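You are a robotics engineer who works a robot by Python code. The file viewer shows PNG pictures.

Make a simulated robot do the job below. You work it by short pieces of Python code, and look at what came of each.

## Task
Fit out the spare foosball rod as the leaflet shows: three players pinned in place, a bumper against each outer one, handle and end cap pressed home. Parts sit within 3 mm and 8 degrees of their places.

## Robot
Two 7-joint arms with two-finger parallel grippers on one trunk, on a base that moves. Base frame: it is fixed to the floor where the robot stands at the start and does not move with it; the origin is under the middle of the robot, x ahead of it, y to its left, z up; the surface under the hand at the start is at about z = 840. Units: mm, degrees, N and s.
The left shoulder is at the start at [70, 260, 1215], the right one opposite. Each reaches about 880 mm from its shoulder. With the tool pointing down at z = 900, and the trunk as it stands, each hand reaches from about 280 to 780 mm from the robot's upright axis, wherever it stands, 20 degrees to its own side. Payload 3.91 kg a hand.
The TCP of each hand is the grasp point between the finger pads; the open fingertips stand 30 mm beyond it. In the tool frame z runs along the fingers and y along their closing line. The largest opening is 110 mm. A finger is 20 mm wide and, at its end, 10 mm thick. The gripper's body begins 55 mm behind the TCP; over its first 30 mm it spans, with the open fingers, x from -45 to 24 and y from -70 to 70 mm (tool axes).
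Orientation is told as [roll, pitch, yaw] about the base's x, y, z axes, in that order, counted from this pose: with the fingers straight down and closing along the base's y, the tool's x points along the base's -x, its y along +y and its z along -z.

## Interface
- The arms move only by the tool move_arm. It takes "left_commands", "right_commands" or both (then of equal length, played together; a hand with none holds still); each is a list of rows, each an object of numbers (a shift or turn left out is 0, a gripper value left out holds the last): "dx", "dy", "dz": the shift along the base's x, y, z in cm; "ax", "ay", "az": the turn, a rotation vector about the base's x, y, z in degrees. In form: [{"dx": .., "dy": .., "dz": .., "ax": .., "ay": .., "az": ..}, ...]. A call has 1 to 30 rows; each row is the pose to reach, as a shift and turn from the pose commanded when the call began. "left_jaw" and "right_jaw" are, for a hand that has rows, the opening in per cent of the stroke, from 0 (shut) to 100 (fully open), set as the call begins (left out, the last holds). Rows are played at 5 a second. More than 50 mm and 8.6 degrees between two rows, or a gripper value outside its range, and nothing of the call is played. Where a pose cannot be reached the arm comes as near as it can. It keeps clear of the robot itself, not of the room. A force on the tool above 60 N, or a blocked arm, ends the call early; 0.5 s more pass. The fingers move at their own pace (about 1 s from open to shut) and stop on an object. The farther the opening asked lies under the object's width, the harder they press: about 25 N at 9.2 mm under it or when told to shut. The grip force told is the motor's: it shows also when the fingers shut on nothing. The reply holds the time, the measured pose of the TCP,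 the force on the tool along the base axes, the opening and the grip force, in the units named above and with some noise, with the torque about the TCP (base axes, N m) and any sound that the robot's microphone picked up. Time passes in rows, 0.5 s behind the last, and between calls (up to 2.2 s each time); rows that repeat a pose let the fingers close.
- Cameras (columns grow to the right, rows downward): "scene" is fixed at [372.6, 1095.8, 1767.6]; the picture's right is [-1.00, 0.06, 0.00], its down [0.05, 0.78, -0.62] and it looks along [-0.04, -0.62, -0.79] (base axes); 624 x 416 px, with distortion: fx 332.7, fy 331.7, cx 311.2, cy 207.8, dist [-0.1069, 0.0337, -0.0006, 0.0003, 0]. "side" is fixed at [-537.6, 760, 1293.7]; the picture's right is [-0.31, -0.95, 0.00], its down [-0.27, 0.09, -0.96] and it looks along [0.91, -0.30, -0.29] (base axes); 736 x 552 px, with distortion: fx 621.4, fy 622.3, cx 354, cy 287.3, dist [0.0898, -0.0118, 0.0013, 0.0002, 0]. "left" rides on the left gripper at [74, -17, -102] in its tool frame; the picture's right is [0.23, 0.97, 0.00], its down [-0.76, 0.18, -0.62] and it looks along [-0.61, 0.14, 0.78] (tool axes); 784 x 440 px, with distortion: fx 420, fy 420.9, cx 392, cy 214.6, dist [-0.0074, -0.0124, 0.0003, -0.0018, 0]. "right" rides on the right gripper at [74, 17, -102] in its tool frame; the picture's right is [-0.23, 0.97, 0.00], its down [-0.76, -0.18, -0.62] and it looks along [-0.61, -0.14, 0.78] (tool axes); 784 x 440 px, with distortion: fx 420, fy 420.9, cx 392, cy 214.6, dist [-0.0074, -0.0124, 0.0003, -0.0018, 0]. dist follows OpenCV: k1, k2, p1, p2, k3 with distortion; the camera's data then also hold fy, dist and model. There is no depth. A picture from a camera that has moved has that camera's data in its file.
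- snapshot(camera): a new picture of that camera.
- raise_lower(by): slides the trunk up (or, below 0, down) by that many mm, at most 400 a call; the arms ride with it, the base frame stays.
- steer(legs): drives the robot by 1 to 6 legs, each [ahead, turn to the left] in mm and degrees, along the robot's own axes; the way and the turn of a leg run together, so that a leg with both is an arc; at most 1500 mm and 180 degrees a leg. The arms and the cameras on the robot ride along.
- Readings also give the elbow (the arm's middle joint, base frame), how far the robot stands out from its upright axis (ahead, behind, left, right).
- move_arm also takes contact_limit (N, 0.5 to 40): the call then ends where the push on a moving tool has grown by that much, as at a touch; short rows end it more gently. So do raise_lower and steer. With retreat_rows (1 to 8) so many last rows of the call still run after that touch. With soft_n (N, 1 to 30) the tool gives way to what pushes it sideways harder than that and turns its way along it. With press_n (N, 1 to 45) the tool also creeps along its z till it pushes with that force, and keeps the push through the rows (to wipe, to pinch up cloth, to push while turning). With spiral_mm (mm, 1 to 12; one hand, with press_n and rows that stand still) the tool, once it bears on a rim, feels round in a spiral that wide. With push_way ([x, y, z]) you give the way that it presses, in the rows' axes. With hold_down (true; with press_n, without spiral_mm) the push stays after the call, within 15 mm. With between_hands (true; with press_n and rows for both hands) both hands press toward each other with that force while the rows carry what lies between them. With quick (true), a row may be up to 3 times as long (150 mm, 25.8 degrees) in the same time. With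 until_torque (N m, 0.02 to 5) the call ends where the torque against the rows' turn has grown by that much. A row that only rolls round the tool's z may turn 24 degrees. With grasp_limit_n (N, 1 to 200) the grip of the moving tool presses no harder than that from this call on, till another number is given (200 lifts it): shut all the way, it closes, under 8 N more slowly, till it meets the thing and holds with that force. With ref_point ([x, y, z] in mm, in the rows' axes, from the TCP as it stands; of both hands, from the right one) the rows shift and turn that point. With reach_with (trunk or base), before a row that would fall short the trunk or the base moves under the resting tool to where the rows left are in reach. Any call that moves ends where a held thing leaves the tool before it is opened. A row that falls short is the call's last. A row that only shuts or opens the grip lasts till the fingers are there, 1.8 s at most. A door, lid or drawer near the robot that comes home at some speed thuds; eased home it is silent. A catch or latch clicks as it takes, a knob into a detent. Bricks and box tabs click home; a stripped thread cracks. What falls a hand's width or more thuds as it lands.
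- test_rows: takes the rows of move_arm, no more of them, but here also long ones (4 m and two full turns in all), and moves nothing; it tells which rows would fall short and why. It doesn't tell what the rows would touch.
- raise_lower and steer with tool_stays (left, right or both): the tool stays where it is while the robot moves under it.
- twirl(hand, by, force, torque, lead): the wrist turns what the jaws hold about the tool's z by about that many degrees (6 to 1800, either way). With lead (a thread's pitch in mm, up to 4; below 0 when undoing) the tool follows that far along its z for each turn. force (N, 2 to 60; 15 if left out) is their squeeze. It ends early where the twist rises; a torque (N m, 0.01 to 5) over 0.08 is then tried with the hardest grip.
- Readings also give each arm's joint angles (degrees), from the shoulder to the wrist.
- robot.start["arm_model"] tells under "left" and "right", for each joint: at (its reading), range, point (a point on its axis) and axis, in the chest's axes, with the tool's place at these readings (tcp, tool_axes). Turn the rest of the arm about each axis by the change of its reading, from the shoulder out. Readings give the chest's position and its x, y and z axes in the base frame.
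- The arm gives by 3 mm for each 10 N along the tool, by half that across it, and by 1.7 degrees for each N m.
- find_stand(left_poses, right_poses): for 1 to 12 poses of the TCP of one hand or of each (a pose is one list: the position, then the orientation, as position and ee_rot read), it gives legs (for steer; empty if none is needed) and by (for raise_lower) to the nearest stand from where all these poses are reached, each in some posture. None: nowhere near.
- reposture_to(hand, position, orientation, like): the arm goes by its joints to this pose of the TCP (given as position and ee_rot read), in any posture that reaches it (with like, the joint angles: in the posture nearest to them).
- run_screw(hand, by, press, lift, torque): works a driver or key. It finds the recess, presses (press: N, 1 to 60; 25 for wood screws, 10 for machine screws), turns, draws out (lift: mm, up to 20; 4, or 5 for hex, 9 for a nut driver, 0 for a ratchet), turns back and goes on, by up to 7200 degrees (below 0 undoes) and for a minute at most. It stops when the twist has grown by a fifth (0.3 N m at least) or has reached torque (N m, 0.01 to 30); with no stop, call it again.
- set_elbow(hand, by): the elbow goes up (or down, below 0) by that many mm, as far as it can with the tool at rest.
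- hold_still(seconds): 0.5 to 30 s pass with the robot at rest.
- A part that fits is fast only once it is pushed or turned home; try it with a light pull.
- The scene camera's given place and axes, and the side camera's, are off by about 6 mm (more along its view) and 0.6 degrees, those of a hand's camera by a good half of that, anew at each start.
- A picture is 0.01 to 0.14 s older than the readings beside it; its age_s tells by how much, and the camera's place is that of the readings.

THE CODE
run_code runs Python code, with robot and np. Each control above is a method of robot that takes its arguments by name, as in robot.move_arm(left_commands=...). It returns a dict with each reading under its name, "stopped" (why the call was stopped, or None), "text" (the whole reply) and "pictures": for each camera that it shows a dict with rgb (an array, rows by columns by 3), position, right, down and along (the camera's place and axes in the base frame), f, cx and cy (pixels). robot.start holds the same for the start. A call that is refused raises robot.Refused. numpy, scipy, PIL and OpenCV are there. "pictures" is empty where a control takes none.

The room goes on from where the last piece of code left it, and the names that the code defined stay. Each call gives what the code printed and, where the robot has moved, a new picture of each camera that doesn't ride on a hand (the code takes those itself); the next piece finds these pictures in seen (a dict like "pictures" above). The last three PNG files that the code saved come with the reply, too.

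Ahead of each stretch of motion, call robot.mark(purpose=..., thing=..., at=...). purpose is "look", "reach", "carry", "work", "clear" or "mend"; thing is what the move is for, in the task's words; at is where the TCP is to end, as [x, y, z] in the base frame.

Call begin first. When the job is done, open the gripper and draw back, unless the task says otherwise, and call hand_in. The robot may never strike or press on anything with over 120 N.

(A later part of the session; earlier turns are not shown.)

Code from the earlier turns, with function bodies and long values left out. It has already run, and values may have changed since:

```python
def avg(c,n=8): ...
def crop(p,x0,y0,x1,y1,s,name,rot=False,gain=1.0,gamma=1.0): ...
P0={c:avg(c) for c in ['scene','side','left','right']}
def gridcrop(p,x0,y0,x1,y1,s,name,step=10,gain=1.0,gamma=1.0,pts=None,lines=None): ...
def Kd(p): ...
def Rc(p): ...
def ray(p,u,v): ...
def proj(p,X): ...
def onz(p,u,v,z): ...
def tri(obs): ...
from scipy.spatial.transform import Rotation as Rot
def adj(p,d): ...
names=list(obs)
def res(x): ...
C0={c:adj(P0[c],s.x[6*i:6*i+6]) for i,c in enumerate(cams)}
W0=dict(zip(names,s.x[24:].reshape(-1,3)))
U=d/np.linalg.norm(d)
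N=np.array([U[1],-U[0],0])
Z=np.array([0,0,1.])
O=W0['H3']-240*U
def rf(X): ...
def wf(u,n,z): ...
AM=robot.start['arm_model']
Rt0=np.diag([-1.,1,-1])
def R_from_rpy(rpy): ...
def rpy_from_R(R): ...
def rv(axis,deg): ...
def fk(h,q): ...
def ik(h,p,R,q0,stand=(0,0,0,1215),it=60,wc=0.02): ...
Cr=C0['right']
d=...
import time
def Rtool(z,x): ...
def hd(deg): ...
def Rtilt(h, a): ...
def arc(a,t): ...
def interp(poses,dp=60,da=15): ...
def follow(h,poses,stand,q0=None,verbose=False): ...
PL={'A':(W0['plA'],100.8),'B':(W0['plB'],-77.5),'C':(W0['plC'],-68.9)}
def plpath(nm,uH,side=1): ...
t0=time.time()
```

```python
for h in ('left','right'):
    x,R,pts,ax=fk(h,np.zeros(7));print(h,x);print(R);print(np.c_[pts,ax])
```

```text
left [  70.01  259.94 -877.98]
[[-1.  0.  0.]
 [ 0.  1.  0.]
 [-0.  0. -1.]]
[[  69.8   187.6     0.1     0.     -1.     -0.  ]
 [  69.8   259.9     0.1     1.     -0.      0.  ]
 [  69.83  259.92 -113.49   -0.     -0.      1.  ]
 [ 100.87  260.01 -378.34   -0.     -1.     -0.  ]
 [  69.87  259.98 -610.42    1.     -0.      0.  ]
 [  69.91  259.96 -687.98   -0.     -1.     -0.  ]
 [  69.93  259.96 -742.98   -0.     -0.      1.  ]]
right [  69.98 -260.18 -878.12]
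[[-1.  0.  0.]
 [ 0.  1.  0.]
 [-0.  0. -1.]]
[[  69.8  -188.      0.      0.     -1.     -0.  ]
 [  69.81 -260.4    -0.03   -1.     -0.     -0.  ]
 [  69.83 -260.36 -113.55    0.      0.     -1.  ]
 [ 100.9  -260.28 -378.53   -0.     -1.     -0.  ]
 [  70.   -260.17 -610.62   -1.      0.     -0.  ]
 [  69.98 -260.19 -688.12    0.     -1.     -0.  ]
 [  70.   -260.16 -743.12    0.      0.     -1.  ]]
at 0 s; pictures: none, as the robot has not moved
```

```python
def Rx_(a): c,s=np.cos(a),np.sin(a);o=np.ones_like(a);z=0*o;return np.stack([np.stack([o,z,z],-1),np.stack([z,c,-s],-1),np.stack([z,s,c],-1)],-2)
def Ry_(a): c,s=np.cos(a),np.sin(a);o=np.ones_like(a);z=0*o;return np.stack([np.stack([c,z,s],-1),np.stack([z,o,z],-1),np.stack([-s,z,c],-1)],-2)
def Rz_(a): c,s=np.cos(a),np.sin(a);o=np.ones_like(a);z=0*o;return np.stack([np.stack([c,-s,z],-1),np.stack([s,c,z],-1),np.stack([z,z,o],-1)],-2)
wrap=lambda a:(a+np.pi)%(2*np.pi)-np.pi
RG=np.array(AM['left']['range'])
def allik(h,p,R,stand,n=113):
    s=1 if h=='left' else -1
    Rb=rv([0,0,1],stand[2]); p=Rb.T@(np.array(p)-[stand[0],stand[1],stand[3]]); R=Rb.T@R
    S=np.array([69.8,260*s,0]);w=p-190*R[:,2]-S;R7=R@Rt0.T; wt=R7.T@w
    q5=np.radians(np.linspace(-84,84,n));e=np.array([31,0,-378.4])
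    f=np.array([-31,0,-232.1])+Rx_(s*q5)@np.array([0,0,-77.5])
    A=e[0]*f[:,0]+e[2]*f[:,2];B=-e[0]*f[:,2]+e[2]*f[:,0]
    c=(w@w-e@e-(f*f).sum(1))/2/np.hypot(A,B);ok=np.abs(c)<1
    q4=np.arctan2(B,A)+np.arccos(np.clip(c,-1,1))
    R45=Ry_(-q4)@Rx_(s*q5);w3=e+np.einsum('nij,nj->ni',Ry_(-q4),f);w5=np.einsum('nji,nj->ni',R45,w3)
    out=[]
    c=wt[2]/np.hypot(w5[:,0],w5[:,2]);ok&=np.abs(c)<1
    for sg in(1,-1):
        q6=wrap(np.arctan2(-w5[:,0],w5[:,2])+sg*np.arccos(np.clip(c,-1,1)))
        w6=np.einsum('nji,nj->ni',Ry_(-q6),w5)
        q7=wrap(np.arctan2(w6[:,1],w6[:,0])-np.arctan2(wt[1],wt[0]))
        R3=R7@np.transpose(R45@Ry_(-q6)@Rz_(q7),(0,2,1))
        b=np.arcsin(np.clip(-R3[:,1,2],-1,1));a=np.arctan2(R3[:,0,2],R3[:,2,2]);g=np.arctan2(R3[:,1,0],R3[:,1,1])
        El=(R3@e+S)@Rb.T+[stand[0],stand[1],stand[3]]
        for q1,q2,q3 in((-a,s*b,s*g),(wrap(-a+np.pi),np.pi-s*b,wrap(s*g+np.pi))):
            Q=np.degrees(np.c_[q1,q2,q3,q4,q5,q6,q7]);m=np.minimum(Q-RG[:,0],RG[:,1]-Q).min(1)
            out.append(np.c_[Q,m,El][ok&(m>=0)])
    return np.vstack(out)
S0=(0,0,0,1215)
a=allik('left',[414.9,477.6,1211],Rt0,S0);print(a[np.argmin(np.abs(a[:,:7]-AM['left']['at']).sum(1))])
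a=allik('right',[455.6,-31,1216],Rt0,S0);print(a[np.argmin(np.abs(a[:,:7]-AM['right']['at']).sum(1))])
def best(h,poses,stand,zmin=1040,step=22,q0=None,verbose=False):
    ps=interp(poses,30,8);prev=None;back=[];sols=[]
    for p,R in ps:
        a=allik(h,p,R,stand);a=a[a[:,10]>zmin]
        if len(a)==0: return -1,None
        sc=np.minimum(a[:,7],30)
        if prev is None:
            v=sc if q0 is None else np.where(np.abs(a[:,:7]-q0).max(1)<step,30,-1); tot=sc.copy()
        else:
            D=np.abs(a[:,None,:7]-prev[None,:,:7]).max(2)
            M=np.where(D<step,np.minimum(v[None],sc[:,None]),-1);T=M*1000+tot[None]-D*0.5
            j=T.argmax(1);i=np.arange(len(a));v=M[i,j];tot=tot[j]+sc-D[i,j]*0.5;back.append(j)
        prev=a;sols.append(a)
    i=np.argmax(v*1000+tot);m=v[i];path=[sols[-1][i]]
    for j,a in zip(back[::-1],sols[-2::-1]): i=j[i];path.append(a[i])
    path=np.array(path[::-1])
    if verbose:
        for (p,R),q in zip(ps,path): print(np.round(rf(p)),np.round(q[:8]),np.round(rf(q[8:])))
    return round(m),path
for zc in (1215,1300,1400):
  for leg in [(150,0),(200,0),(250,0),(150,-15),(200,-15),(150,-30),(200,-30),(100,-45),(150,-45)]:
    st=(*arc(*leg),zc)
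    print(zc,leg,[[best('left',plpath(nm,uH,sd),st)[0] for nm,uH in [('A',620),('B',430),('C',240)]] for sd in (1,-1)])
```

```text
[ -12.91  137.91   16.74  106.    -72.     43.49  126.21    9.09  162.84  506.99 1487.92]
[ 145.05    1.63 -119.37   97.91  -54.     50.87  171.64    0.36  299.37 -243.75 1516.97]
1215 (150, 0) [[-1, -1, -1], [-1, -1, -1]]
1215 (200, 0) [[-1, -1, -1], [-1, -1, -1]]
1215 (250, 0) [[-1, -1, -1], [-1, -1, -1]]
1215 (150, -15) [[-1, -1, -1], [-1, -1, -1]]
1215 (200, -15) [[-1, -1, -1], [-1, -1, -1]]
1215 (150, -30) [[-1, -1, -1], [-1, -1, -1]]
1215 (200, -30) [[-1, -1, -1], [-1, -1, -1]]
1215 (100, -45) [[-1, -1, -1], [-1, -1, -1]]
1215 (150, -45) [[-1, -1, -1], [-1, -1, -1]]
1300 (150, 0) [[-1, 5, -1], [-1, -1, -1]]
1300 (200, 0) [[-1, -1, -1], [-1, -1, -1]]
1300 (250, 0) [[-1, -1, -1], [-1, -1, -1]]
1300 (150, -15) [[-1, -1, -1], [-1, -1, -1]]
1300 (200, -15) [[-1, -1, -1], [-1, -1, -1]]
1300 (150, -30) [[-1, -1, -1], [-1, -1, -1]]
1300 (200, -30) [[-1, -1, -1], [-1, -1, -1]]
1300 (100, -45) [[-1, -1, -1], [-1, -1, -1]]
1300 (150, -45) [[-1, -1, -1], [-1, -1, -1]]
1400 (150, 0) [[-1, 8, -1], [-1, -1, -1]]
1400 (200, 0) [[-1, 14, -1], [-1, -1, -1]]
1400 (250, 0) [[-1, 9, 9], [-1, 0, -1]]
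1400 (150, -15) [[13, 14, 14], [0, 0, -1]]
1400 (200, -15) [[9, 9, 9], [-1, -1, -1]]
1400 (150, -30) [[11, 6, 11], [-1, -1, -1]]
1400 (200, -30) [[3, 3, 7], [-1, -1, -1]]
1400 (100, -45) [[3, 3, 6], [-1, -1, -1]]
1400 (150, -45) [[10, 10, 10], [-1, -1, -1]]
at 0 s; pictures: none, as the robot has not moved
```

```python
st=(*arc(150,-15),1400)
for nm,uH in [('A',620),('C',240)]:
    print(nm,best('left',plpath(nm,uH,1),st,verbose=True)[0])
for zc in (1215,1300):
  st=(*arc(150,-15),zc)
  for u in (-40,100,240,430,620):
    a=allik('left',wf(u,-35,919),Rtool(-Z,N),st);a=a[a[:,10]>1000]
    print(zc,u,len(a),np.round(a[np.argsort(-a[:,7])[:1]]))
```

```text
[-220.  -25.  862.] [ 56. -10. -78.  37. -70. -33.  64.  13.] [   6.  -34. 1199.]
[-220.  -25.  892.] [ 65.  -9. -98.  48. -70. -16.  82.  14.] [  -2.   -8. 1240.]
[-220.  -25.  922.] [  72.   -8. -106.   57.  -69.   -8.   92.   15.] [  -6.    9. 1275.]
[-204.  -26.  922.] [  74.   -6. -111.   64.  -66.   -6.   90.   17.] [   3.   23. 1286.]
[-187.  -27.  921.] [  75.   -4. -113.   70.  -64.   -7.   86.   19.] [  13.   35. 1291.]
[-171.  -28.  921.] [  76.   -2. -115.   75.  -63.   -7.   82.   21.] [  22.   46. 1297.]
[-155.  -29.  921.] [  77.    0. -117.   80.  -62.   -8.   77.   22.] [  31.   55. 1302.]
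[-138.  -29.  921.] [  79.    1. -120.   85.  -58.   -8.   73.   24.] [  37.   63. 1312.]
[-122.  -30.  920.] [  79.    3. -121.   88.  -58.  -10.   66.   26.] [  48.   71. 1311.]
[-105.  -31.  920.] [  79.    5. -121.   92.  -58.  -12.   60.   26.] [  60.   78. 1311.]
[-89. -32. 920.] [  79.    7. -121.   95.  -58.  -14.   53.   26.] [  71.   85. 1310.]
[-73. -33. 920.] [  79.    9. -121.   98.  -58.  -16.   47.   26.] [  83.   92. 1309.]
[-56. -34. 919.] [  78.   11. -122.  101.  -58.  -17.   40.   25.] [  94.   98. 1308.]
[-40. -35. 919.] [  78.   13. -122.  104.  -58.  -19.   33.   25.] [ 106.  103. 1307.]
[-10. -35. 919.] [  78.   17. -123.  109.  -58.  -22.   33.   24.] [ 130.  112. 1305.]
[ 20. -35. 919.] [  76.   22. -122.  113.  -60.  -26.   32.   24.] [ 160.  120. 1297.]
[ 50. -35. 919.] [  75.   26. -122.  117.  -60.  -29.   31.   24.] [ 187.  126. 1294.]
[ 80. -35. 919.] [  74.   30. -122.  120.  -60.  -32.   30.   24.] [ 217.  130. 1290.]
[110. -35. 919.] [  70.   36. -118.  123.  -63.  -35.   27.   21.] [ 260.  128. 1277.]
[140. -35. 919.] [  67.   42. -115.  125.  -64.  -37.   23.   19.] [ 301.  123. 1269.]
[170. -35. 919.] [  60.   49. -108.  127.  -68.  -40.   18.   16.] [ 348.  109. 1257.]
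[200. -35. 919.] [  55.   55. -102.  129.  -68.  -41.   12.   15.] [ 392.   94. 1255.]
[230. -35. 919.] [ 46.  61. -93. 130. -68. -42.   5.  14.] [ 436.   72. 1253.]
[260. -35. 919.] [ 38.  67. -86. 130. -64. -42.  -3.  14.] [ 475.   50. 1261.]
[290. -35. 919.] [ 24.  72. -72. 130. -62. -42. -12.  14.] [ 511.   23. 1270.]
[320. -35. 919.] [  2.  75. -51. 129. -58. -41. -21.  15.] [ 543.   -8. 1280.]
[350. -35. 919.] [-15.  78. -36. 128. -51. -39. -30.  16.] [ 564.  -24. 1303.]
[380. -35. 919.] [-28.  84. -31. 126. -39. -35. -37.  18.] [ 571.  -23. 1337.]
[410. -35. 919.] [-46.  90. -22. 124. -26. -32. -42.  20.] [ 567.   -9. 1370.]
[440. -35. 919.] [-42.  95. -36. 122. -14. -27. -45.  22.] [ 558.    5. 1392.]
[470. -35. 919.] [-38.  97. -46. 119.  -6. -23. -48.  25.] [ 555.    8. 1405.]
[500. -35. 919.] [-37.  98. -53. 115.   0. -19. -51.  29.] [ 554.    9. 1412.]
[530. -35. 919.] [-35.  99. -59. 111.   4. -14. -52.  31.] [ 555.    8. 1416.]
[560. -35. 919.] [-36.  99. -62. 107.   9. -10. -53.  30.] [ 556.    7. 1417.]
[590. -35. 919.] [-34.  98. -68. 102.  12.  -5. -54.  32.] [ 559.    2. 1415.]
[620. -35. 919.] [-32.  97. -73.  97.  15.  -1. -54.  34.] [ 563.   -2. 1411.]
A 13
[-59. 236. 862.] [  67.    2. -131.   17.  -51.   29. -110.   15.] [  60.   45. 1234.]
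[-59. 236. 892.] [  72.    9. -119.   32.  -57.   16. -112.   27.] [  86.   80. 1270.]
[-59. 236. 922.] [  77.   13. -121.   43.  -57.   15. -106.   26.] [ 103.  100. 1302.]
[-57. 213. 922.] [  78.   16. -119.   53.  -57.    9.  -94.   27.] [ 119.  109. 1308.]
[-56. 191. 922.] [  78.   17. -118.   61.  -57.    5.  -82.   27.] [ 130.  114. 1312.]
[-54. 168. 921.] [  79.   19. -118.   67.  -57.    2.  -70.   27.] [ 138.  118. 1314.]
[-52. 145. 921.] [  80.   19. -120.   73.  -56.   -0.  -58.   27.] [ 139.  120. 1320.]
[-51. 123. 921.] [  79.   20. -118.   78.  -57.   -4.  -47.   27.] [ 144.  120. 1316.]
[-49. 100. 920.] [  79.   20. -118.   83.  -57.   -6.  -36.   27.] [ 144.  121. 1317.]
[-48.  78. 920.] [  79.   19. -119.   87.  -57.   -9.  -24.   27.] [ 142.  120. 1317.]
[-46.  55. 920.] [  79.   19. -120.   91.  -57.  -11.  -13.   27.] [ 138.  118. 1316.]
[-45.  33. 920.] [  79.   18. -121.   95.  -57.  -13.   -1.   26.] [ 132.  116. 1315.]
[-43.  10. 920.] [  79.   16. -121.   98.  -57.  -15.   10.   26.] [ 124.  113. 1314.]
[-42. -12. 919.] [  78.   15. -121.  101.  -58.  -17.   21.   26.] [ 118.  108. 1308.]
[-40. -35. 919.] [  78.   13. -122.  104.  -58.  -19.   33.   25.] [ 106.  103. 1307.]
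[-12. -35. 919.] [  78.   17. -123.  108.  -58.  -22.   33.   24.] [ 129.  112. 1305.]
[ 16. -35. 919.] [  76.   21. -121.  112.  -60.  -25.   32.   24.] [ 156.  119. 1297.]
[ 44. -35. 919.] [  75.   25. -122.  116.  -60.  -28.   32.   24.] [ 182.  125. 1294.]
[ 72. -35. 919.] [  74.   29. -122.  119.  -60.  -31.   30.   24.] [ 209.  129. 1291.]
[100. -35. 919.] [  72.   34. -120.  122.  -62.  -34.   28.   22.] [ 244.  130. 1283.]
[128. -35. 919.] [  68.   40. -116.  124.  -64.  -36.   25.   20.] [ 285.  125. 1270.]
[156. -35. 919.] [  64.   46. -112.  126.  -66.  -39.   20.   18.] [ 326.  117. 1263.]
[184. -35. 919.] [  58.   52. -106.  128.  -68.  -40.   15.   16.] [ 368.  103. 1256.]
[212. -35. 919.] [ 50.  57. -97. 129. -69. -42.   9.  15.] [ 412.   83. 1250.]
[240. -35. 919.] [ 40.  63. -86. 130. -69. -42.   2.  14.] [ 453.   59. 1249.]
C 14
1215 -40 39 [[ 103.   15. -116.  125.  -64.   -2.   51.   19.  655.  188. 1287.]]
1215 100 0 []
1215 240 0 []
1215 430 41 [[ 161.   51.  114.  144.    0.  -18.  -41.    0.  444.  494. 1413.]]
1215 620 144 [[ 127.   58.   90.  114.   54.    5.  -49.   30.  505.  503. 1319.]]
1300 -40 36 [[  93.   13. -122.  117.  -60.  -11.   45.   24.  661.  174. 1305.]]
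1300 100 29 [[  98.   25. -140.  137.  -50.  -26.   44.    7.  659.  259. 1328.]]
1300 240 0 []
1300 430 146 [[ 145.   65.  127.  136.    0.  -26.  -41.    8.  465.  531. 1401.]]
1300 620 135 [[ 116.   66.  109.  108.   46.   -2.  -46.   36.  492.  527. 1347.]]
at 0 s; pictures: none, as the robot has not moved
```

```python
t0=time.time()
for zc in (1300,1350,1400):
  for t in (-5,-15,-25,-35):
    print(zc,t,[(a,[best('left',plpath(nm,uH,1),(*arc(a,t),zc))[0] for nm,uH in [('A',620),('C',240)]]) for a in (60,90,120,150,180)])
print(time.time()-t0)
```

```text
1300 -5 [(60, [-1, -1]), (90, [-1, -1]), (120, [-1, -1]), (150, [-1, 2]), (180, [-1, -1])]
1300 -15 [(60, [5, -1]), (90, [6, -1]), (120, [2, 2]), (150, [-1, -1]), (180, [-1, -1])]
1300 -25 [(60, [6, 6]), (90, [2, 2]), (120, [-1, -1]), (150, [-1, -1]), (180, [-1, -1])]
1300 -35 [(60, [3, 3]), (90, [-1, 1]), (120, [-1, -1]), (150, [-1, -1]), (180, [-1, -1])]
1350 -5 [(60, [-1, -1]), (90, [-1, -1]), (120, [-1, -1]), (150, [-1, -1]), (180, [0, 6])]
1350 -15 [(60, [-1, -1]), (90, [6, -1]), (120, [6, 6]), (150, [5, 6]), (180, [2, 2])]
1350 -25 [(60, [13, -1]), (90, [10, 10]), (120, [6, 6]), (150, [2, 3]), (180, [0, 0])]
1350 -35 [(60, [11, 7]), (90, [-1, 8]), (120, [4, 4]), (150, [2, 2]), (180, [-1, -1])]
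1400 -5 [(60, [-1, -1]), (90, [-1, -1]), (120, [-1, -1]), (150, [-1, -1]), (180, [0, -1])]
1400 -15 [(60, [3, -1]), (90, [8, -1]), (120, [9, -1]), (150, [13, 14]), (180, [11, 11])]
1400 -25 [(60, [18, -1]), (90, [18, -1]), (120, [15, 15]), (150, [12, 12]), (180, [9, 9])]
1400 -35 [(60, [19, 15]), (90, [7, 16]), (120, [4, 13]), (150, [3, 10]), (180, [3, 8])]
9.976539373397827
at 0 s; pictures: none, as the robot has not moved
```

```python
def Rrod(a,s,rho=0):
    ca,sa=np.cos(np.radians(a)),np.sin(np.radians(a))
    return rv(U,rho)@Rtool(-ca*Z-s*sa*U,s*U)
def hrf(deg): return np.cos(np.radians(deg))*N+np.sin(np.radians(deg))*U   # 0=+n, 90=+u
def bpath(X,h,a,s,rho,u1,lift=110,ext=20,u0=-30):
    R0=Rtilt(hrf(h),a);R1=Rrod(a,s,rho);p=X-ext*R0[:,2]
    return [(p-50*R0[:,2],R0),(p,R0),(p+lift*Z,R0),(wf(u0,0,909+60)-ext*R1[:,2],R1),(wf(u0,0,909)-ext*R1[:,2],R1),(wf(u1,0,909)-ext*R1[:,2],R1)]
print('rho>0 tool z:',rf(O+Rrod(30,1,30)[:,2]))
for st in [(*arc(120,-25),1400),(*arc(90,-30),1390),(*arc(150,-15),1400)]:
  print('STAND',st)
  for h in (75,90,-90,-75):
    print('bumpA',h,[[best('left',bpath(wf(530,99,855),h,32,s,rho,648),st,zmin=1000)[0] for rho in (-30,0,30)] for s in (1,-1)])
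  for h in (-135,-90,-45,0,45,90,135,180):
    print('bumpB',h,[[best(hh,bpath(wf(-90,-240,855),h,32,-1,rho,212),st,zmin=1000)[0] for rho in (-30,0,30)] for hh in ('left','right')])
  for h in (-90,-60,-30,0,30):
    print('handle',h,[[best(hh,bpath(wf(-187,198,900),h,a,-1,rho,0,lift=60,ext=10,u0=-100),st,zmin=1000)[0] for rho in (-30,0,30)] for hh in ('left','right') for a in (15,35)])
  for y in range(0,360,45):
    R=Rtool(-Z,hrf(y))
    print('pins',y,[best('left',[(wf(uH,0,950),R),(wf(uP,-191,950),R),(wf(uP,-191,900),R)],st)[0] for uH,uP in ((620,708),(430,672),(240,636))])
```

```text
rho>0 tool z: [-0.5  -0.43 -0.75]
STAND (np.float64(116.22836516590671), np.float64(-25.767208204996123), -25, 1400)
bumpA 75 [[-1, 2, -1], [-1, -1, -1]]
bumpA 90 [[-1, 3, -1], [-1, -1, -1]]
bumpA -90 [[-1, -1, -1], [-1, -1, -1]]
bumpA -75 [[-1, -1, -1], [-1, -1, -1]]
bumpB -135 [[-1, 11, 9], [-1, -1, -1]]
bumpB -90 [[-1, -1, -1], [-1, -1, -1]]
bumpB -45 [[-1, -1, -1], [-1, -1, -1]]
bumpB 0 [[-1, -1, -1], [-1, -1, -1]]
bumpB 45 [[-1, -1, -1], [-1, -1, -1]]
bumpB 90 [[-1, -1, -1], [-1, -1, -1]]
bumpB 135 [[-1, -1, -1], [-1, -1, -1]]
bumpB 180 [[-1, 11, 9], [-1, -1, -1]]
handle -90 [[6, 19, 20], [0, 6, -1], [-1, -1, -1], [-1, -1, -1]]
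handle -60 [[6, 19, 20], [0, 6, -1], [-1, -1, -1], [-1, -1, -1]]
handle -30 [[6, 19, 20], [0, 6, -1], [-1, -1, -1], [-1, -1, -1]]
handle 0 [[3, 6, 20], [0, 6, -1], [-1, -1, -1], [-1, -1, -1]]
handle 30 [[-1, -1, -1], [-1, -1, -1], [-1, -1, -1], [-1, -1, -1]]
pins 0 [30, 25, -1]
pins 45 [30, 25, -1]
pins 90 [30, 25, -1]
pins 135 [30, 25, -1]
pins 180 [30, 25, -1]
pins 225 [3, 0, -1]
pins 270 [30, 25, -1]
pins 315 [30, 25, -1]
STAND (np.float64(85.94366926962347), np.float64(-23.0285367753631), -30, 1390)
bumpA 75 [[-1, 3, -1], [-1, -1, -1]]
bumpA 90 [[-1, 3, -1], [-1, -1, -1]]
bumpA -90 [[-1, -1, -1], [-1, -1, -1]]
bumpA -75 [[-1, -1, -1], [-1, -1, -1]]
bumpB -135 [[-1, 11, 9], [-1, -1, -1]]
bumpB -90 [[-1, -1, -1], [-1, -1, -1]]
bumpB -45 [[-1, -1, -1], [-1, -1, -1]]
bumpB 0 [[-1, -1, -1], [-1, -1, -1]]
bumpB 45 [[-1, -1, -1], [-1, -1, -1]]
bumpB 90 [[-1, -1, -1], [-1, -1, -1]]
bumpB 135 [[-1, -1, -1], [-1, -1, -1]]
bumpB 180 [[-1, 11, 9], [-1, -1, -1]]
handle -90 [[6, 18, 20], [2, 7, -1], [-1, -1, -1], [-1, -1, -1]]
handle -60 [[6, 18, 20], [2, 7, -1], [-1, -1, -1], [-1, -1, -1]]
handle -30 [[6, 18, 20], [2, 7, -1], [-1, -1, -1], [-1, -1, -1]]
handle 0 [[4, 9, 20], [2, 7, -1], [-1, -1, -1], [-1, -1, -1]]
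handle 30 [[-1, -1, -1], [-1, -1, -1], [-1, -1, -1], [-1, -1, -1]]
pins 0 [30, 26, 12]
pins 45 [30, 26, 12]
pins 90 [30, 26, 12]
pins 135 [30, 26, 12]
pins 180 [27, 26, 1]
pins 225 [3, -1, -1]
pins 270 [30, 26, 12]
pins 315 [30, 26, 12]
STAND (np.float64(148.2923894198054), np.float64(-19.52306344032008), -15, 1400)
bumpA 75 [[5, -1, -1], [-1, -1, -1]]
bumpA 90 [[-1, -1, -1], [-1, -1, -1]]
bumpA -90 [[-1, -1, -1], [-1, -1, -1]]
bumpA -75 [[11, 6, -1], [-1, 9, 1]]
bumpB -135 [[-1, 10, 1], [-1, -1, -1]]
bumpB -90 [[-1, -1, -1], [-1, -1, -1]]
bumpB -45 [[-1, -1, -1], [-1, -1, -1]]
bumpB 0 [[-1, -1, -1], [-1, -1, -1]]
bumpB 45 [[-1, -1, -1], [0, -1, -1]]
bumpB 90 [[-1, -1, -1], [0, -1, -1]]
bumpB 135 [[-1, -1, -1], [0, -1, -1]]
bumpB 180 [[-1, 10, 1], [-1, -1, -1]]
handle -90 [[5, 18, 16], [-1, -1, -1], [-1, -1, -1], [-1, -1, -1]]
handle -60 [[5, 18, 16], [-1, -1, -1], [-1, -1, -1], [-1, -1, -1]]
handle -30 [[5, 18, 16], [-1, -1, -1], [-1, -1, -1], [-1, -1, -1]]
handle 0 [[4, 12, 16], [-1, -1, -1], [-1, -1, -1], [8, 8, -1]]
handle 30 [[-1, -1, -1], [-1, -1, -1], [-1, -1, -1], [-1, -1, -1]]
pins 0 [29, 20, 9]
pins 45 [29, 20, 9]
pins 90 [29, 20, 9]
pins 135 [29, 20, 9]
pins 180 [29, 20, -1]
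pins 225 [5, -1, -1]
pins 270 [24, 18, 9]
pins 315 [29, 20, 9]
at 0 s; pictures: none, as the robot has not moved
```

```python
for zc in (1215,1300,1400):
  st=(0,0,0,zc);print('STAND',st)
  for h in (70,80,90,-90,-75):
    print('bumpA',h,[[best('left',bpath(wf(530,99,855),h,32,s,rho,648),st,zmin=1000)[0] for rho in (-45,-30,-15,0,15)] for s in (1,-1)])
for st in [(*arc(120,-25),1400),(*arc(120,-25),1300),(*arc(120,-25),1215)]:
  print(st)
  for h in (60,70,80,90,100,-100,-90,-75,-60):
    R0=Rtilt(hrf(h),32);a=allik('left',wf(530,99,855)-20*R0[:,2],R0,st);a=a[a[:,10]>1000]
    print(h,np.round(a[np.argsort(-a[:,7])[:1]]))
```

```text
STAND (0, 0, 0, 1215)
bumpA 70 [[-1, -1, -1, -1, -1], [-1, -1, -1, -1, -1]]
bumpA 80 [[-1, -1, -1, -1, -1], [-1, -1, -1, -1, -1]]
bumpA 90 [[-1, -1, -1, -1, -1], [-1, -1, -1, -1, -1]]
bumpA -90 [[12, 16, 18, 12, -1], [-1, -1, -1, -1, -1]]
bumpA -75 [[12, 16, 24, 12, -1], [-1, -1, -1, -1, -1]]
STAND (0, 0, 0, 1300)
bumpA 70 [[-1, -1, -1, -1, -1], [-1, -1, -1, -1, -1]]
bumpA 80 [[-1, -1, -1, -1, -1], [-1, -1, -1, -1, -1]]
bumpA 90 [[-1, -1, -1, -1, -1], [-1, -1, -1, -1, -1]]
bumpA -90 [[-1, -1, -1, -1, -1], [-1, -1, -1, -1, -1]]
bumpA -75 [[23, 26, 30, 29, 6], [-1, -1, -1, -1, -1]]
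STAND (0, 0, 0, 1400)
bumpA 70 [[10, 8, 5, 3, 3], [-1, -1, -1, -1, -1]]
bumpA 80 [[5, 4, 2, -1, -1], [-1, -1, -1, -1, -1]]
bumpA 90 [[1, 0, -1, -1, -1], [-1, -1, -1, -1, -1]]
bumpA -90 [[-1, -1, -1, -1, -1], [-1, -1, -1, -1, -1]]
bumpA -75 [[-1, -1, -1, -1, -1], [-1, -1, -1, -1, -1]]
(np.float64(116.22836516590671), np.float64(-25.767208204996123), -25, 1400)
60 [[ -24.   64.  -30.   90.  -50.  -81.   17.   34.  386.  503. 1224.]]
70 [[ -29.   53.   -5.   86.  -56.  -87.    7.   28.  340.  487. 1183.]]
80 [[  41.    3.  121.   86.   15.   -4.  146.   26.  523.  126. 1106.]]
90 [[  45.    8.  122.   81.   21.    6.  147.   25.  548.  146. 1124.]]
100 [[  48.   13.  124.   75.   26.   16.  149.   23.  569.  175. 1144.]]
-100 []
-90 []
-75 []
-60 [[ -38.   49.  -11.   29.   22.   73. -120.   27.  290.  493. 1184.]]
(np.float64(116.22836516590671), np.float64(-25.767208204996123), -25, 1300)
60 [[  44.    1.  124.  112.   -2.  -36.  136.   23.  530.  101. 1017.]]
70 [[  48.    2.  121.  109.    9.  -26.  133.   25.  552.  101. 1037.]]
80 [[  52.    4.  119.  105.   16.  -15.  132.   27.  572.  109. 1057.]]
90 [[  54.    7.  117.  100.   24.   -4.  134.   30.  586.  122. 1070.]]
100 [[  55.   10.  114.   94.   33.    6.  140.   32.  595.  142. 1078.]]
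-100 [[ -27.   66.  -38.   20.    0.  103. -154.   12.  384.  510. 1138.]]
-90 [[ -44.   63.  -16.   31.   24.   93. -126.   22.  338.  526. 1150.]]
-75 [[ -43.   55.  -13.   27.   62.   86.  -86.   22.  302.  513. 1118.]]
-60 [[ -56.   61.  -29.   43.   74.   49.  -78.   10.  291.  536. 1166.]]
(np.float64(116.22836516590671), np.float64(-25.767208204996123), -25, 1215)
60 [[  61.   10.  127.  124.   -3.  -47.  118.   20.  609.  128. 1018.]]
70 [[  57.    5.  116.  122.   16.  -34.  118.   22.  594.  106. 1001.]]
80 [[  57.    5.  110.  117.   27.  -21.  120.   27.  595.  105. 1003.]]
90 [[  64.    9.  113.  112.   26.   -8.  121.   32.  622.  119. 1042.]]
100 [[  66.   11.  112.  107.   30.    4.  125.   34.  631.  135. 1056.]]
-100 [[ -46.   81.  -25.   35.  -50.  103.  161.   11.  415.  531. 1143.]]
-90 [[ -51.   78.  -14.   34.  -66.  102.  152.   13.  402.  535. 1137.]]
-75 [[  96.  123. -136.   64.  -34.   71. -161.   11.  263.  557. 1172.]]
-60 [[  95.  133. -133.   77.  -16.   56. -139.   14.  196.  546. 1174.]]
at 0 s; pictures: none, as the robot has not moved
```

```python
from scipy.spatial import cKDTree
for uv,zz in [((216.5,388.5),894),((225,395),894),((502.5,310.3),894),((493,306.5),894),((187,440.5),846),((511,330.5),846)]: print('rail',rf(onz(C0['side'],*uv,zz)))
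for uv,zz in [((335.8,280),894),((327.5,283),894),((262.5,150),894)]: print('rail sc',rf(onz(C0['scene'],*uv,zz)))
def boxpts(u0,u1,n0,n1,z0,z1,d=8):
    g=np.meshgrid(*[np.linspace(a,b,max(2,int((b-a)/d)+1)) for a,b in((u0,u1),(n0,n1),(z0,z1))]);g=np.array([x.ravel() for x in g]).T
    return O+g[:,:1]*U+g[:,1:2]*N+g[:,2:]*Z
OB={'rod':boxpts(0,901,-8,8,901,917),'rail':boxpts(160,702,-82,-54,840,894),'clamp':boxpts(765,840,-28,28,840,935),
    'pins':boxpts(625,720,-201,-181,840,882),'handle':boxpts(-202,-172,183,213,840,945),
    'leaf':np.array([wf(u,180+t*152,842+t*262) for u in np.arange(40,468,8) for t in np.linspace(0,1,38)]),
    'wall':boxpts(-300,1100,420,421,840,1600,20)}
def mktree(skip=()): return cKDTree(np.vstack([v for k,v in OB.items() if k not in skip]))
TREE=mktree()
def linkclear(h,a,p,R,stand):
    s=1 if h=='left' else -1;q=np.radians(a[:,:7]);W6=p-190*R[:,2]
    R5=(R@Rt0.T)@np.transpose(Ry_(-q[:,5])@Rz_(q[:,6]),(0,2,1));W5=W6+77.5*R5[:,:,2];E=a[:,8:11]
    out=np.full(len(a),999.)
    for A,B,r,k in((E,W5,52,6),(W5,W6[None]+0*W5,52,3),(E,E,70,1)):
        for t in np.linspace(0,1,k):
            X=A+(B-A)*t;out=np.minimum(out,np.minimum(TREE.query(X)[0],X[:,2]-840)-r)
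    return out
def gripclear(p,R,tree=None):
    X=((tree or TREE).data-p)@R
    def bd(lo,hi): return np.linalg.norm(np.maximum(0,np.maximum(np.array(lo)-X,X-np.array(hi))),axis=1).min()
    bx=[([-45,-55,-110],[24,55,-55]),([-38,-38,-150],[38,38,-110]),([54,-40,-135],[98,5,-88])]
    tb=min(((p+R@np.array([x,y,z]))[2]-840) for lo,hi in bx for x in(lo[0],hi[0]) for y in(lo[1],hi[1]) for z in(lo[2],hi[2]))
    return [round(bd(*b)) for b in bx]+[round(tb)]
def best(h,poses,stand,zmin=950,step=22,q0=None,verbose=False,cmin=12):
    ps=interp(poses,30,8);prev=None;back=[];sols=[]
    for k,(p,R) in enumerate(ps):
        a=allik(h,p,R,stand);a=a[a[:,10]>zmin]
        if len(a): a=np.c_[a,linkclear(h,a,p,R,stand)];a=a[a[:,11]>cmin]
        if len(a)==0:
            if verbose: print('no ik at',k,rf(p))
            return -2,None
        sc=np.minimum(a[:,7],30)
        if prev is None:
            v=sc if q0 is None else np.where(np.abs(a[:,:7]-q0).max(1)<step,30,-1); tot=sc.copy()
        else:
            D=np.abs(a[:,None,:7]-prev[None,:,:7]).max(2)
            M=np.where(D<step,np.minimum(v[None],sc[:,None]),-1);T=M*1000+tot[None]-D*0.5
            j=T.argmax(1);i=np.arange(len(a));v=M[i,j];tot=tot[j]+sc-D[i,j]*0.5;back.append(j)
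        prev=a;sols.append(a)
    i=np.argmax(v*1000+tot);m=v[i];path=[sols[-1][i]]
    for j,a in zip(back[::-1],sols[-2::-1]): i=j[i];path.append(a[i])
    path=np.array(path[::-1])
    if verbose:
        for (p,R),q in list(zip(ps,path))[::int(verbose)]: print(np.round(rf(p)),np.round(q[:8]),np.round(rf(q[8:11])),round(q[11]),gripclear(p,R))
    return round(m),path
qL=np.array(AM['left']['at']);pL=np.array([414.9,477.6,1211])
for zc in (1215,1260):
  for h in (-90,-85,-80):
    print(zc,h,[[best('left',[(pL+(zc-1215)*Z,Rt0)]+bpath(wf(530,99,855),h,a,1,rho,648),(0,0,0,zc),q0=qL)[0] for rho in (-30,-15,0)] for a in (32,38)])
print(best('left',[(pL,Rt0)]+bpath(wf(530,99,855),-85,35,1,-15,648),S0,q0=qL,verbose=2)[0])
```

```text
rail [701.83 -55.49 894.  ]
rail [701.61 -81.6  894.  ]
rail [103.35 -84.85 894.  ]
rail [ 99.92 -58.31 894.  ]
rail [761.76 -83.8  846.  ]
rail [ 75.52 -87.57 846.  ]
rail sc [702.48 -81.68 894.  ]
rail sc [701.65 -55.92 894.  ]
rail sc [ 97.08 -56.96 894.  ]
1215 -90 [[-1, -1, -1], [-1, -1, -1]]
1215 -85 [[-1, -1, -1], [-1, -1, -1]]
1215 -80 [[-1, -1, -1], [-1, -1, -1]]
1260 -90 [[-2, -2, -2], [-1, -1, -1]]
1260 -85 [[-1, -1, -1], [-1, -1, -1]]
1260 -80 [[-1, -1, -1], [-1, -1, -1]]
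[ 466.  -19. 1211.] [-13. 137.  18. 106. -74.  43. 126.  10.] [ 580. -245. 1485.] 387 [335, 373, 387, 426]
[ 481.   -5. 1172.] [-19. 134.  15. 100. -70.  47. 133.  13.] [ 589. -220. 1459.] 354 [302, 336, 348, 376]
[ 496.    9. 1132.] [-25. 130.  13.  93. -68.  51. 141.  16.] [ 600. -198. 1429.] 314 [253, 294, 310, 325]
[ 511.   23. 1093.] [-31. 127.  11.  86. -63.  56. 149.  20.] [ 610. -179. 1396.] 281 [204, 256, 272, 275]
[ 526.   37. 1053.] [-42. 121.  19.  77. -66.  59. 153.  18.] [ 625. -162. 1346.] 255 [155, 212, 234, 226]
[ 542.   52. 1014.] [ -43.  127.  -16.   77.   12.   69. -148.   20.] [ 609. -152. 1354.] 207 [108, 163, 197, 178]
[557.  66. 974.] [ -54.  117.   -1.   68.    6.   72. -141.   12.] [ 640. -156. 1292.] 149 [65, 116, 161, 132]
[572.  80. 935.] [ 100.   69. -139.   54.  -38.   74. -164.    8.] [ 648. -153. 1219.] 91 [31, 72, 130, 90]
[587.  94. 895.] [  79.   70. -119.   45.  -26.   76. -145.   27.] [ 651. -159. 1169.] 38 [22, 40, 106, 50]
[546.  98. 866.] [  73.   69. -114.   51.  -20.   69. -139.   33.] [ 648. -159. 1156.] 42 [25, 39, 92, 21]
[546.  98. 921.] [  87.   72. -119.   57.  -32.   67. -144.   28.] [ 661. -168. 1192.] 76 [28, 56, 128, 76]
[546.  98. 976.] [ 101.   74. -125.   60.  -44.   67. -148.   22.] [ 668. -175. 1222.] 121 [61, 101, 174, 131]
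[493.  88. 977.] [  88.   79. -103.   76.  -42.   51. -124.   42.] [ 688. -202. 1205.] 125 [66, 101, 170, 121]
[439.  78. 978.] [  72.   81.  -84.   89.  -38.   38. -100.   46.] [ 695. -214. 1191.] 121 [69, 99, 150, 115]
[385.  68. 979.] [ 60.  80. -69.  99. -36.  25. -78.  45.] [ 692. -212. 1177.] 120 [60, 88, 141, 113]
[331.  59. 980.] [ 50.  75. -54. 107. -40.  12. -58.  37.] [ 679. -199. 1150.] 123 [43, 85, 140, 115]
[277.  49. 980.] [ 45.  67. -43. 112. -50.  -0. -38.  32.] [ 650. -176. 1113.] 129 [44, 93, 127, 121]
[224.  39. 981.] [ 51.  59. -46. 116. -56. -11. -15.  28.] [ 611. -144. 1097.] 136 [56, 106, 109, 131]
[170.  30. 982.] [ 63.  53. -61. 117. -56. -18.   9.  27.] [ 570. -106. 1116.] 144 [61, 109, 95, 138]
[116.  20. 983.] [ 75.  46. -76. 115. -54. -21.  34.  29.] [ 519.  -72. 1149.] 152 [64, 110, 83, 141]
[ 62.  10. 984.] [ 83.  37. -85. 111. -54. -22.  57.  30.] [ 459.  -48. 1177.] 160 [75, 116, 72, 147]
[  8.   1. 984.] [ 87.  27. -90. 105. -54. -20.  77.  30.] [ 398.  -38. 1198.] 166 [91, 127, 74, 148]
[-19.  -4. 955.] [ 85.  23. -92. 100. -51. -20.  84.  33.] [ 368.  -39. 1184.] 140 [67, 104, 51, 120]
[ 11.  -4. 925.] [ 80.  27. -91. 102. -50. -22.  79.  34.] [ 399.  -43. 1155.] 110 [38, 75, 23, 90]
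[ 70.  -4. 925.] [ 76.  36. -85. 109. -53. -23.  75.  31.] [ 459.  -54. 1140.] 110 [38, 75, 22, 90]
[129.  -4. 925.] [ 72.  45. -80. 114. -54. -21.  71.  30.] [ 517.  -75. 1131.] 110 [38, 75, 23, 90]
[188.  -4. 925.] [ 66.  54. -73. 118. -56. -18.  66.  26.] [ 571. -105. 1124.] 110 [38, 75, 23, 90]
[247.  -4. 925.] [ 59.  62. -65. 120. -56. -13.  60.  24.] [ 619. -141. 1124.] 110 [38, 75, 22, 90]
[306.  -4. 925.] [ 54.  71. -62. 119. -53.  -7.  54.  25.] [ 661. -178. 1140.] 110 [38, 75, 23, 90]
[365.  -4. 925.] [ 56.  80. -67. 117. -46.   1.  47.  27.] [ 693. -213. 1171.] 110 [38, 75, 23, 90]
[424.  -4. 925.] [ 51.  86. -65. 113. -44.   8.  41.  31.] [ 713. -246. 1192.] 110 [38, 75, 22, 90]
[483.  -4. 925.] [ 42.  92. -60. 108. -40.  17.  34.  36.] [ 725. -270. 1214.] 110 [38, 75, 23, 90]
[542.  -4. 925.] [ 42.  95. -64. 100. -39.  25.  27.  44.] [ 731. -286. 1230.] 110 [38, 75, 23, 90]
[601.  -4. 925.] [ 38.  97. -63.  91. -39.  34.  20.  45.] [ 733. -292. 1239.] 100 [38, 75, 22, 90]
[659.  -4. 925.] [ 28.  97. -57.  80. -40.  44.  13.  44.] [ 731. -287. 1243.] 89 [38, 54, 0, 90]
-1
at 0 s; pictures: none, as the robot has not moved
```

```python
OB['rail']=boxpts(100,702,-83,-55,840,894);TREE=mktree()
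def Rpt(psi,t,rho=0):
    h=hrf(psi);c,s=np.cos(np.radians(t)),np.sin(np.radians(t))
    return rv(U,rho)@Rtool(-c*Z+s*h,c*h+s*Z)
def ppath(keys,ext=20):
    # keys: (grip point, psi, t, rho); linear in these
    out=[]
    for k0,k1 in zip(keys[:-1],keys[1:]):
        n=int(max(1,np.ceil(max(abs(k1[1]-k0[1]),abs(k1[2]-k0[2]))/30)))
        for i in range(0 if not out else 1,n+1):
            f=i/n;k=[a+(b-a)*f for a,b in zip(k0,k1)];R=Rpt(*k[1:]);out.append((k[0]-ext*R[:,2],R))
    return out
def bkeys(X,h,a,psi,rho,u1,lift=110,u0=-30):
    R0=Rpt(h,90-a)
    return [(X-30*R0[:,2]+20*Z,h,90-a,0),(X,h,90-a,0),(X+lift*Z,h,90-a,0),(wf(u0,0,969),psi,-a,rho),(wf(u0,0,909),psi,-a,rho),(wf(u1,0,909),psi,-a,rho)]
STS=[(0,0,0,1300),(0,0,0,1400),(*arc(120,-25),1400),(*arc(150,-15),1400),(*arc(120,-25),1320)]
for st in STS:
  print('STAND',np.round(st))
  for h,psi in ((80,90),(90,90),(80,-90),(80,270),(-85,90),(-85,-90),(-85,-270)):
    print(' A',h,psi,[best('left',ppath(bkeys(wf(530,99,855),h,35,psi,rho,648)),st)[0] for rho in (-45,-30,-15,0,15)])
```

```text
STAND [   0    0    0 1300]
 A 80 90 [-1, -1, -1, -1, -1]
 A 90 90 [-1, -1, -1, -1, -1]
 A 80 -90 [-2, -2, -2, -2, -2]
 A 80 270 [-2, -2, -2, -2, -2]
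 A -85 90 [19, 21, 22, 22, 5]
 A -85 -90 [-2, -2, -2, -2, -2]
 A -85 -270 [-2, -1, -1, -1, -1]
STAND [   0    0    0 1400]
 A 80 90 [4, 3, 3, 3, 3]
 A 90 90 [1, -1, -1, -1, -1]
 A 80 -90 [-2, -2, -2, -2, -2]
 A 80 270 [-2, -2, -2, -2, -2]
 A -85 90 [-2, -2, -2, -2, -2]
 A -85 -90 [-2, -2, -2, -2, -2]
 A -85 -270 [-2, -2, -2, -2, -2]
STAND [ 116.  -26.  -25. 1400.]
 A 80 90 [5, -1, 3, 3, -2]
 A 90 90 [3, -1, 3, 3, -2]
 A 80 -90 [-2, -2, -1, -1, 3]
 A 80 270 [-2, -2, -2, -1, -1]
 A -85 90 [-2, -2, -2, -2, -2]
 A -85 -90 [-2, -2, -2, -2, -2]
 A -85 -270 [-2, -2, -2, -2, -2]
STAND [ 148.  -20.  -15. 1400.]
 A 80 90 [-1, -1, -1, -1, -1]
 A 90 90 [-1, -1, 0, 0, 0]
 A 80 -90 [-2, -2, -1, -1, -1]
 A 80 270 [-2, -2, -2, -1, -1]
 A -85 90 [-1, -1, -1, 9, -1]
 A -85 -90 [-2, -2, -1, 8, 7]
 A -85 -270 [-2, -2, -2, -2, -1]
STAND [ 116.  -26.  -25. 1320.]
 A 80 90 [-2, -2, -2, -1, -1]
 A 90 90 [-2, -2, -2, -1, -1]
 A 80 -90 [-2, -2, -2, -1, -1]
 A 80 270 [-2, -2, -2, -2, -2]
 A -85 90 [-2, -2, -2, -1, -1]
 A -85 -90 [-2, -2, -1, -1, -1]
 A -85 -270 [-2, -2, -2, -2, -1]
at 0 s; pictures: none, as the robot has not moved
```

```python
for st in [(*arc(120,-25),1400),(*arc(150,-15),1400),(*arc(135,-20),1400)]:
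  print('STAND',np.round(st))
  for hh in ('left','right'):
    for h in (-225,-180,-135,-110,-90,-45,0,45,90):
      r=[best(hh,ppath(bkeys(wf(-90,-240,855),h,35,-90,rho,212)),st)[0] for rho in (-45,-30,-15,0,15)]
      if max(r)>0: print(' B',hh,h,r)
TREE=mktree(('handle',))
for st in [(*arc(120,-25),1400),(*arc(135,-20),1400)]:
  for hh in ('left','right'):
    for h in (-90,-60,-30,0,30):
     for a in (10,25):
      r=[best(hh,ppath(bkeys(wf(-187,198,905),h,a,-90,rho,0,lift=50,u0=-90),10),st)[0] for rho in (-45,-30,-15,0,15)]
      if max(r)>0: print(' H',hh,h,a,r)
TREE=mktree()
```

```text
STAND [ 116.  -26.  -25. 1400.]
 B left -180 [-2, -2, 5, 10, 10]
 B left -135 [-2, -2, 5, 10, 10]
STAND [ 148.  -20.  -15. 1400.]
 B left -180 [-2, -2, 4, 8, 7]
 B left -135 [-2, -2, 4, 8, 7]
 B left -110 [-2, -2, -1, -1, 7]
 B right 90 [-1, 2, -2, -2, -2]
STAND [ 132.  -23.  -20. 1400.]
 B left -180 [-2, -2, 5, 9, 9]
 B left -135 [-2, -2, 5, 9, 9]
 B right -225 [1, -2, -2, -2, -2]
 B right 45 [1, -2, -2, -2, -2]
 B right 90 [1, -2, -2, -2, -2]
 H left -90 25 [-2, 5, 11, 14, 15]
 H left -60 10 [-2, 6, 15, 21, 24]
 H left -60 25 [-2, 5, 11, 14, 15]
 H left -30 10 [-2, 6, 14, 14, 14]
 H left -30 25 [-2, 5, 11, 14, 15]
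 H left 0 10 [-2, 6, 15, 21, 24]
 H left 0 25 [-2, 5, 11, 14, 15]
 H left -90 25 [-2, 4, 10, 14, 14]
 H left -60 10 [-2, 6, 15, 21, 24]
 H left -60 25 [-2, 4, 10, 14, 14]
 H left -30 10 [-2, 6, 15, 15, 15]
 H left -30 25 [-2, 4, 10, 14, 14]
 H left 0 10 [-2, 6, 15, 21, 22]
 H left 0 25 [-2, 4, 10, 14, 14]
at 0 s; pictures: none, as the robot has not moved
```

```python
for i in range(5):
    r=robot.snapshot(camera='left');p=r['pictures']['left'];print(np.array(p['position']).tolist(),np.array(p['along']).tolist(),np.array(p['right']).tolist())
print(r['text'],r['taken'])
for uv in [(640,372),(618,550)]:
    rr=ray(C0['side'],*uv);o=C0['side']['position']
    for nn in (-260,-220): print(rf(o+rr*(nn-rf(o)[1])/(rr@N)))
XA=wf(530,98.9,856.5)
for zc in (1215,1280):
 for rho in (-15,-8,0):
  k=bkeys(XA,-86,33,90,rho,648)
  keys=[(pL+(zc-1215-20)*Z,160.6,0,0),(wf(560,60,1040),-20,20,0),(wf(565,90,920),-86,57,0)]+k[1:]
  print(zc,rho,best('left',ppath(keys),(0,0,0,zc),q0=qL,verbose=2 if (zc,rho)==(1215,-8) else False)[0])
```

```text
[340.6, 461.4, 1313.6] [0.6062, 0.1415, -0.7826] [-0.2274, 0.9738, -0.0001]
[340.6, 461.4, 1313.6] [0.6062, 0.1415, -0.7826] [-0.2274, 0.9738, -0.0001]
[340.6, 461.4, 1313.6] [0.6062, 0.1415, -0.7826] [-0.2274, 0.9738, -0.0001]
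[340.6, 461.4, 1313.6] [0.6062, 0.1415, -0.7826] [-0.2274, 0.9738, -0.0001]
[340.6, 461.4, 1313.6] [0.6062, 0.1415, -0.7826] [-0.2274, 0.9738, -0.0001]
taken 
[-111.07 -260.    767.96]
[-193.7  -220.    730.34]
[-114.65 -260.    350.02]
[-197.54 -220.    282.64]
1215 -15 10
[ 466.  -19. 1211.] [-13. 137.  18. 106. -74.  43. 126.  10.] [ 580. -245. 1485.] 387 [335, 373, 387, 426]
[ 472.  -13. 1200.] [-15. 137.  17. 104. -74.  43. 111.  10.] [ 577. -236. 1481.] 378 [316, 356, 375, 414]
[ 479.   -7. 1189.] [-17. 137.  17. 103. -74.  42.  97.  10.] [ 573. -227. 1477.] 369 [300, 342, 364, 402]
[ 485.   -1. 1179.] [-19. 137.  16. 103. -74.  40.  84.  10.] [ 570. -219. 1473.] 363 [289, 331, 354, 390]
[ 491.    4. 1168.] [-21. 137.  16. 103. -74.  38.  71.  10.] [ 569. -212. 1469.] 357 [282, 324, 344, 378]
[ 497.    9. 1157.] [-22. 136.  17. 103. -74.  34.  59.  10.] [ 572. -207. 1462.] 350 [278, 321, 334, 366]
[ 503.   14. 1146.] [-23. 136.  16. 104. -72.  31.  47.  11.] [ 574. -205. 1459.] 343 [277, 320, 324, 354]
[ 510.   19. 1135.] [-23. 134.  15. 106. -70.  26.  35.  13.] [ 582. -205. 1453.] 339 [265, 312, 314, 341]
[ 516.   24. 1124.] [-22. 133.  14. 107. -69.  22.  23.  14.] [ 591. -206. 1446.] 336 [252, 303, 304, 329]
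[ 523.   29. 1113.] [-21. 130.  14. 109. -68.  18.  11.  16.] [ 606. -211. 1435.] 330 [240, 295, 293, 317]
[ 531.   33. 1103.] [-20. 127.  11. 110. -64.  14.  -2.  20.] [ 619. -217. 1426.] 318 [228, 283, 275, 305]
[ 538.   38. 1092.] [-17. 124.   8. 110. -62.  11. -17.  22.] [ 636. -225. 1413.] 306 [215, 270, 262, 292]
[ 546.   43. 1081.] [-15. 121.   5. 110. -58.  10. -32.  26.] [ 653. -233. 1398.] 293 [203, 258, 251, 280]
[ 554.   48. 1070.] [-12. 118.   1. 108. -54.  10. -48.  29.] [ 666. -242. 1385.] 281 [190, 245, 243, 267]
[ 562.   54. 1059.] [-10. 116.  -3. 105. -50.  13. -64.  31.] [ 676. -247. 1373.] 268 [178, 232, 239, 255]
[ 566.   58. 1038.] [ -2. 105.  -5. 103. -53.  11. -82.  31.] [ 709. -263. 1311.] 239 [150, 202, 231, 227]
[ 569.   62. 1017.] [ 13.  98. -18. 100. -51.  14. -99.  33.] [ 723. -275. 1266.] 209 [122, 173, 209, 199]
[572.  68. 996.] [  34.   93.  -39.   92.  -51.   23. -116.   33.] [ 726. -272. 1228.] 175 [94, 141, 188, 170]
[576.  74. 974.] [  58.   89.  -66.   81.  -51.   34. -132.   33.] [ 719. -256. 1207.] 136 [65, 109, 166, 142]
[579.  81. 953.] [  86.   82. -103.   66.  -50.   53. -147.   25.] [ 696. -214. 1202.] 93 [36, 76, 146, 112]
[582.  89. 931.] [  88.   72. -123.   50.  -33.   77. -149.   23.] [ 659. -166. 1192.] 62 [22, 55, 129, 83]
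[558.  95. 889.] [  76.   70. -116.   50.  -22.   74. -142.   30.] [ 651. -161. 1165.] 41 [24, 41, 102, 41]
[547.  98. 895.] [  78.   70. -115.   53.  -24.   71. -141.   31.] [ 652. -161. 1170.] 53 [27, 44, 108, 47]
[547.  98. 950.] [  92.   73. -122.   57.  -36.   70. -146.   25.] [ 663. -169. 1204.] 93 [39, 75, 150, 102]
[527.  93. 978.] [  95.   79. -111.   70.  -45.   55. -142.   30.] [ 686. -199. 1212.] 129 [60, 99, 173, 134]
[487.  84. 980.] [  89.   85. -100.   90.  -40.   31. -122.   44.] [ 707. -233. 1209.] 139 [66, 108, 173, 143]
[448.  75. 982.] [ 106.   85. -115.  105.  -39.   10. -105.   32.] [ 708. -234. 1219.] 152 [73, 119, 173, 150]
[408.  68. 983.] [  99.   80. -105.  114.  -46.   -6.  -85.   30.] [ 691. -207. 1222.] 165 [82, 130, 175, 159]
[368.  61. 984.] [  99.   71. -102.  119.  -58.  -17.  -60.   25.] [ 654. -159. 1232.] 177 [90, 140, 177, 166]
[328.  54. 985.] [ 113.   57. -121.  120.  -60.  -18.  -34.   24.] [ 589. -112. 1290.] 187 [97, 150, 179, 174]
[289.  49. 986.] [ 115.   45. -125.  117.  -63.  -12.  -12.   21.] [ 521.  -83. 1321.] 194 [103, 158, 180, 180]
[250.  44. 987.] [ 116.   34. -126.  111.  -64.   -4.    5.   20.] [ 457.  -68. 1340.] 201 [111, 166, 180, 187]
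[213.  39. 987.] [ 115.   29. -126.  106.  -63.    5.   17.   21.] [ 419.  -63. 1346.] 205 [116, 171, 175, 191]
[176.  34. 988.] [ 114.   24. -125.   99.  -62.   13.   28.   22.] [ 387.  -61. 1345.] 208 [121, 176, 168, 196]
[140.  29. 988.] [ 112.   21. -123.   95.  -60.   17.   39.   24.] [ 370.  -57. 1336.] 209 [122, 178, 159, 198]
[104.  23. 988.] [ 110.   21. -119.   93.  -57.   18.   51.   27.] [ 364.  -53. 1324.] 207 [116, 171, 148, 193]
[ 69.  17. 988.] [ 107.   21. -115.   91.  -54.   17.   64.   30.] [ 359.  -49. 1309.] 202 [112, 163, 130, 189]
[ 34.   9. 987.] [ 101.   22. -106.   93.  -54.    8.   74.   30.] [ 366.  -42. 1276.] 193 [107, 152, 109, 181]
[ -2.   2. 986.] [ 95.  22. -98.  95. -54.  -2.  85.  30.] [ 364.  -38. 1240.] 181 [102, 143, 94, 169]
[-19.  -2. 956.] [ 90.  21. -98.  95. -50.  -9.  88.  34.] [ 358.  -38. 1209.] 145 [71, 109, 58, 130]
[ 10.  -2. 926.] [ 84.  26. -95.  98. -50. -12.  83.  34.] [ 388.  -39. 1178.] 115 [41, 79, 28, 100]
[ 69.  -2. 926.] [ 80.  35. -88. 105. -54. -14.  80.  30.] [ 448.  -49. 1159.] 115 [41, 79, 28, 100]
[128.  -2. 926.] [ 79.  44. -87. 110. -54. -12.  77.  30.] [ 505.  -65. 1158.] 115 [41, 79, 28, 100]
[187.  -2. 926.] [ 76.  53. -85. 114. -54.  -9.  72.  30.] [ 559.  -90. 1158.] 115 [41, 79, 28, 100]
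[246.  -2. 926.] [ 72.  61. -79. 116. -56.  -6.  66.  28.] [ 608. -123. 1155.] 115 [41, 79, 28, 100]
[305.  -2. 926.] [ 67.  69. -74. 116. -56.  -1.  59.  28.] [ 648. -159. 1160.] 115 [41, 79, 28, 100]
[364.  -2. 926.] [ 65.  77. -73. 114. -54.   5.  52.  30.] [ 680. -194. 1173.] 115 [41, 79, 28, 100]
[423.  -2. 926.] [ 58.  83. -67. 110. -54.  12.  44.  30.] [ 702. -227. 1184.] 115 [41, 79, 28, 100]
[482.  -2. 926.] [ 48.  88. -59. 104. -54.  18.  36.  30.] [ 717. -252. 1198.] 115 [41, 79, 28, 100]
[541.  -2. 926.] [ 20.  92. -35.  96. -53.  26.  28.  31.] [ 724. -266. 1217.] 115 [41, 79, 28, 100]
[600.  -2. 926.] [  9.  95. -31.  87. -50.  35.  21.  34.] [ 724. -269. 1238.] 109 [41, 79, 28, 100]
[659.  -2. 926.] [ -5.  95. -20.  74. -54.  44.  10.  30.] [ 721. -262. 1238.] 96 [41, 60, 8, 100]
1215 -8 10
1215 0 10
1280 -15 10
1280 -8 10
1280 0 10
at 0 s; pictures: none, as the robot has not moved
```

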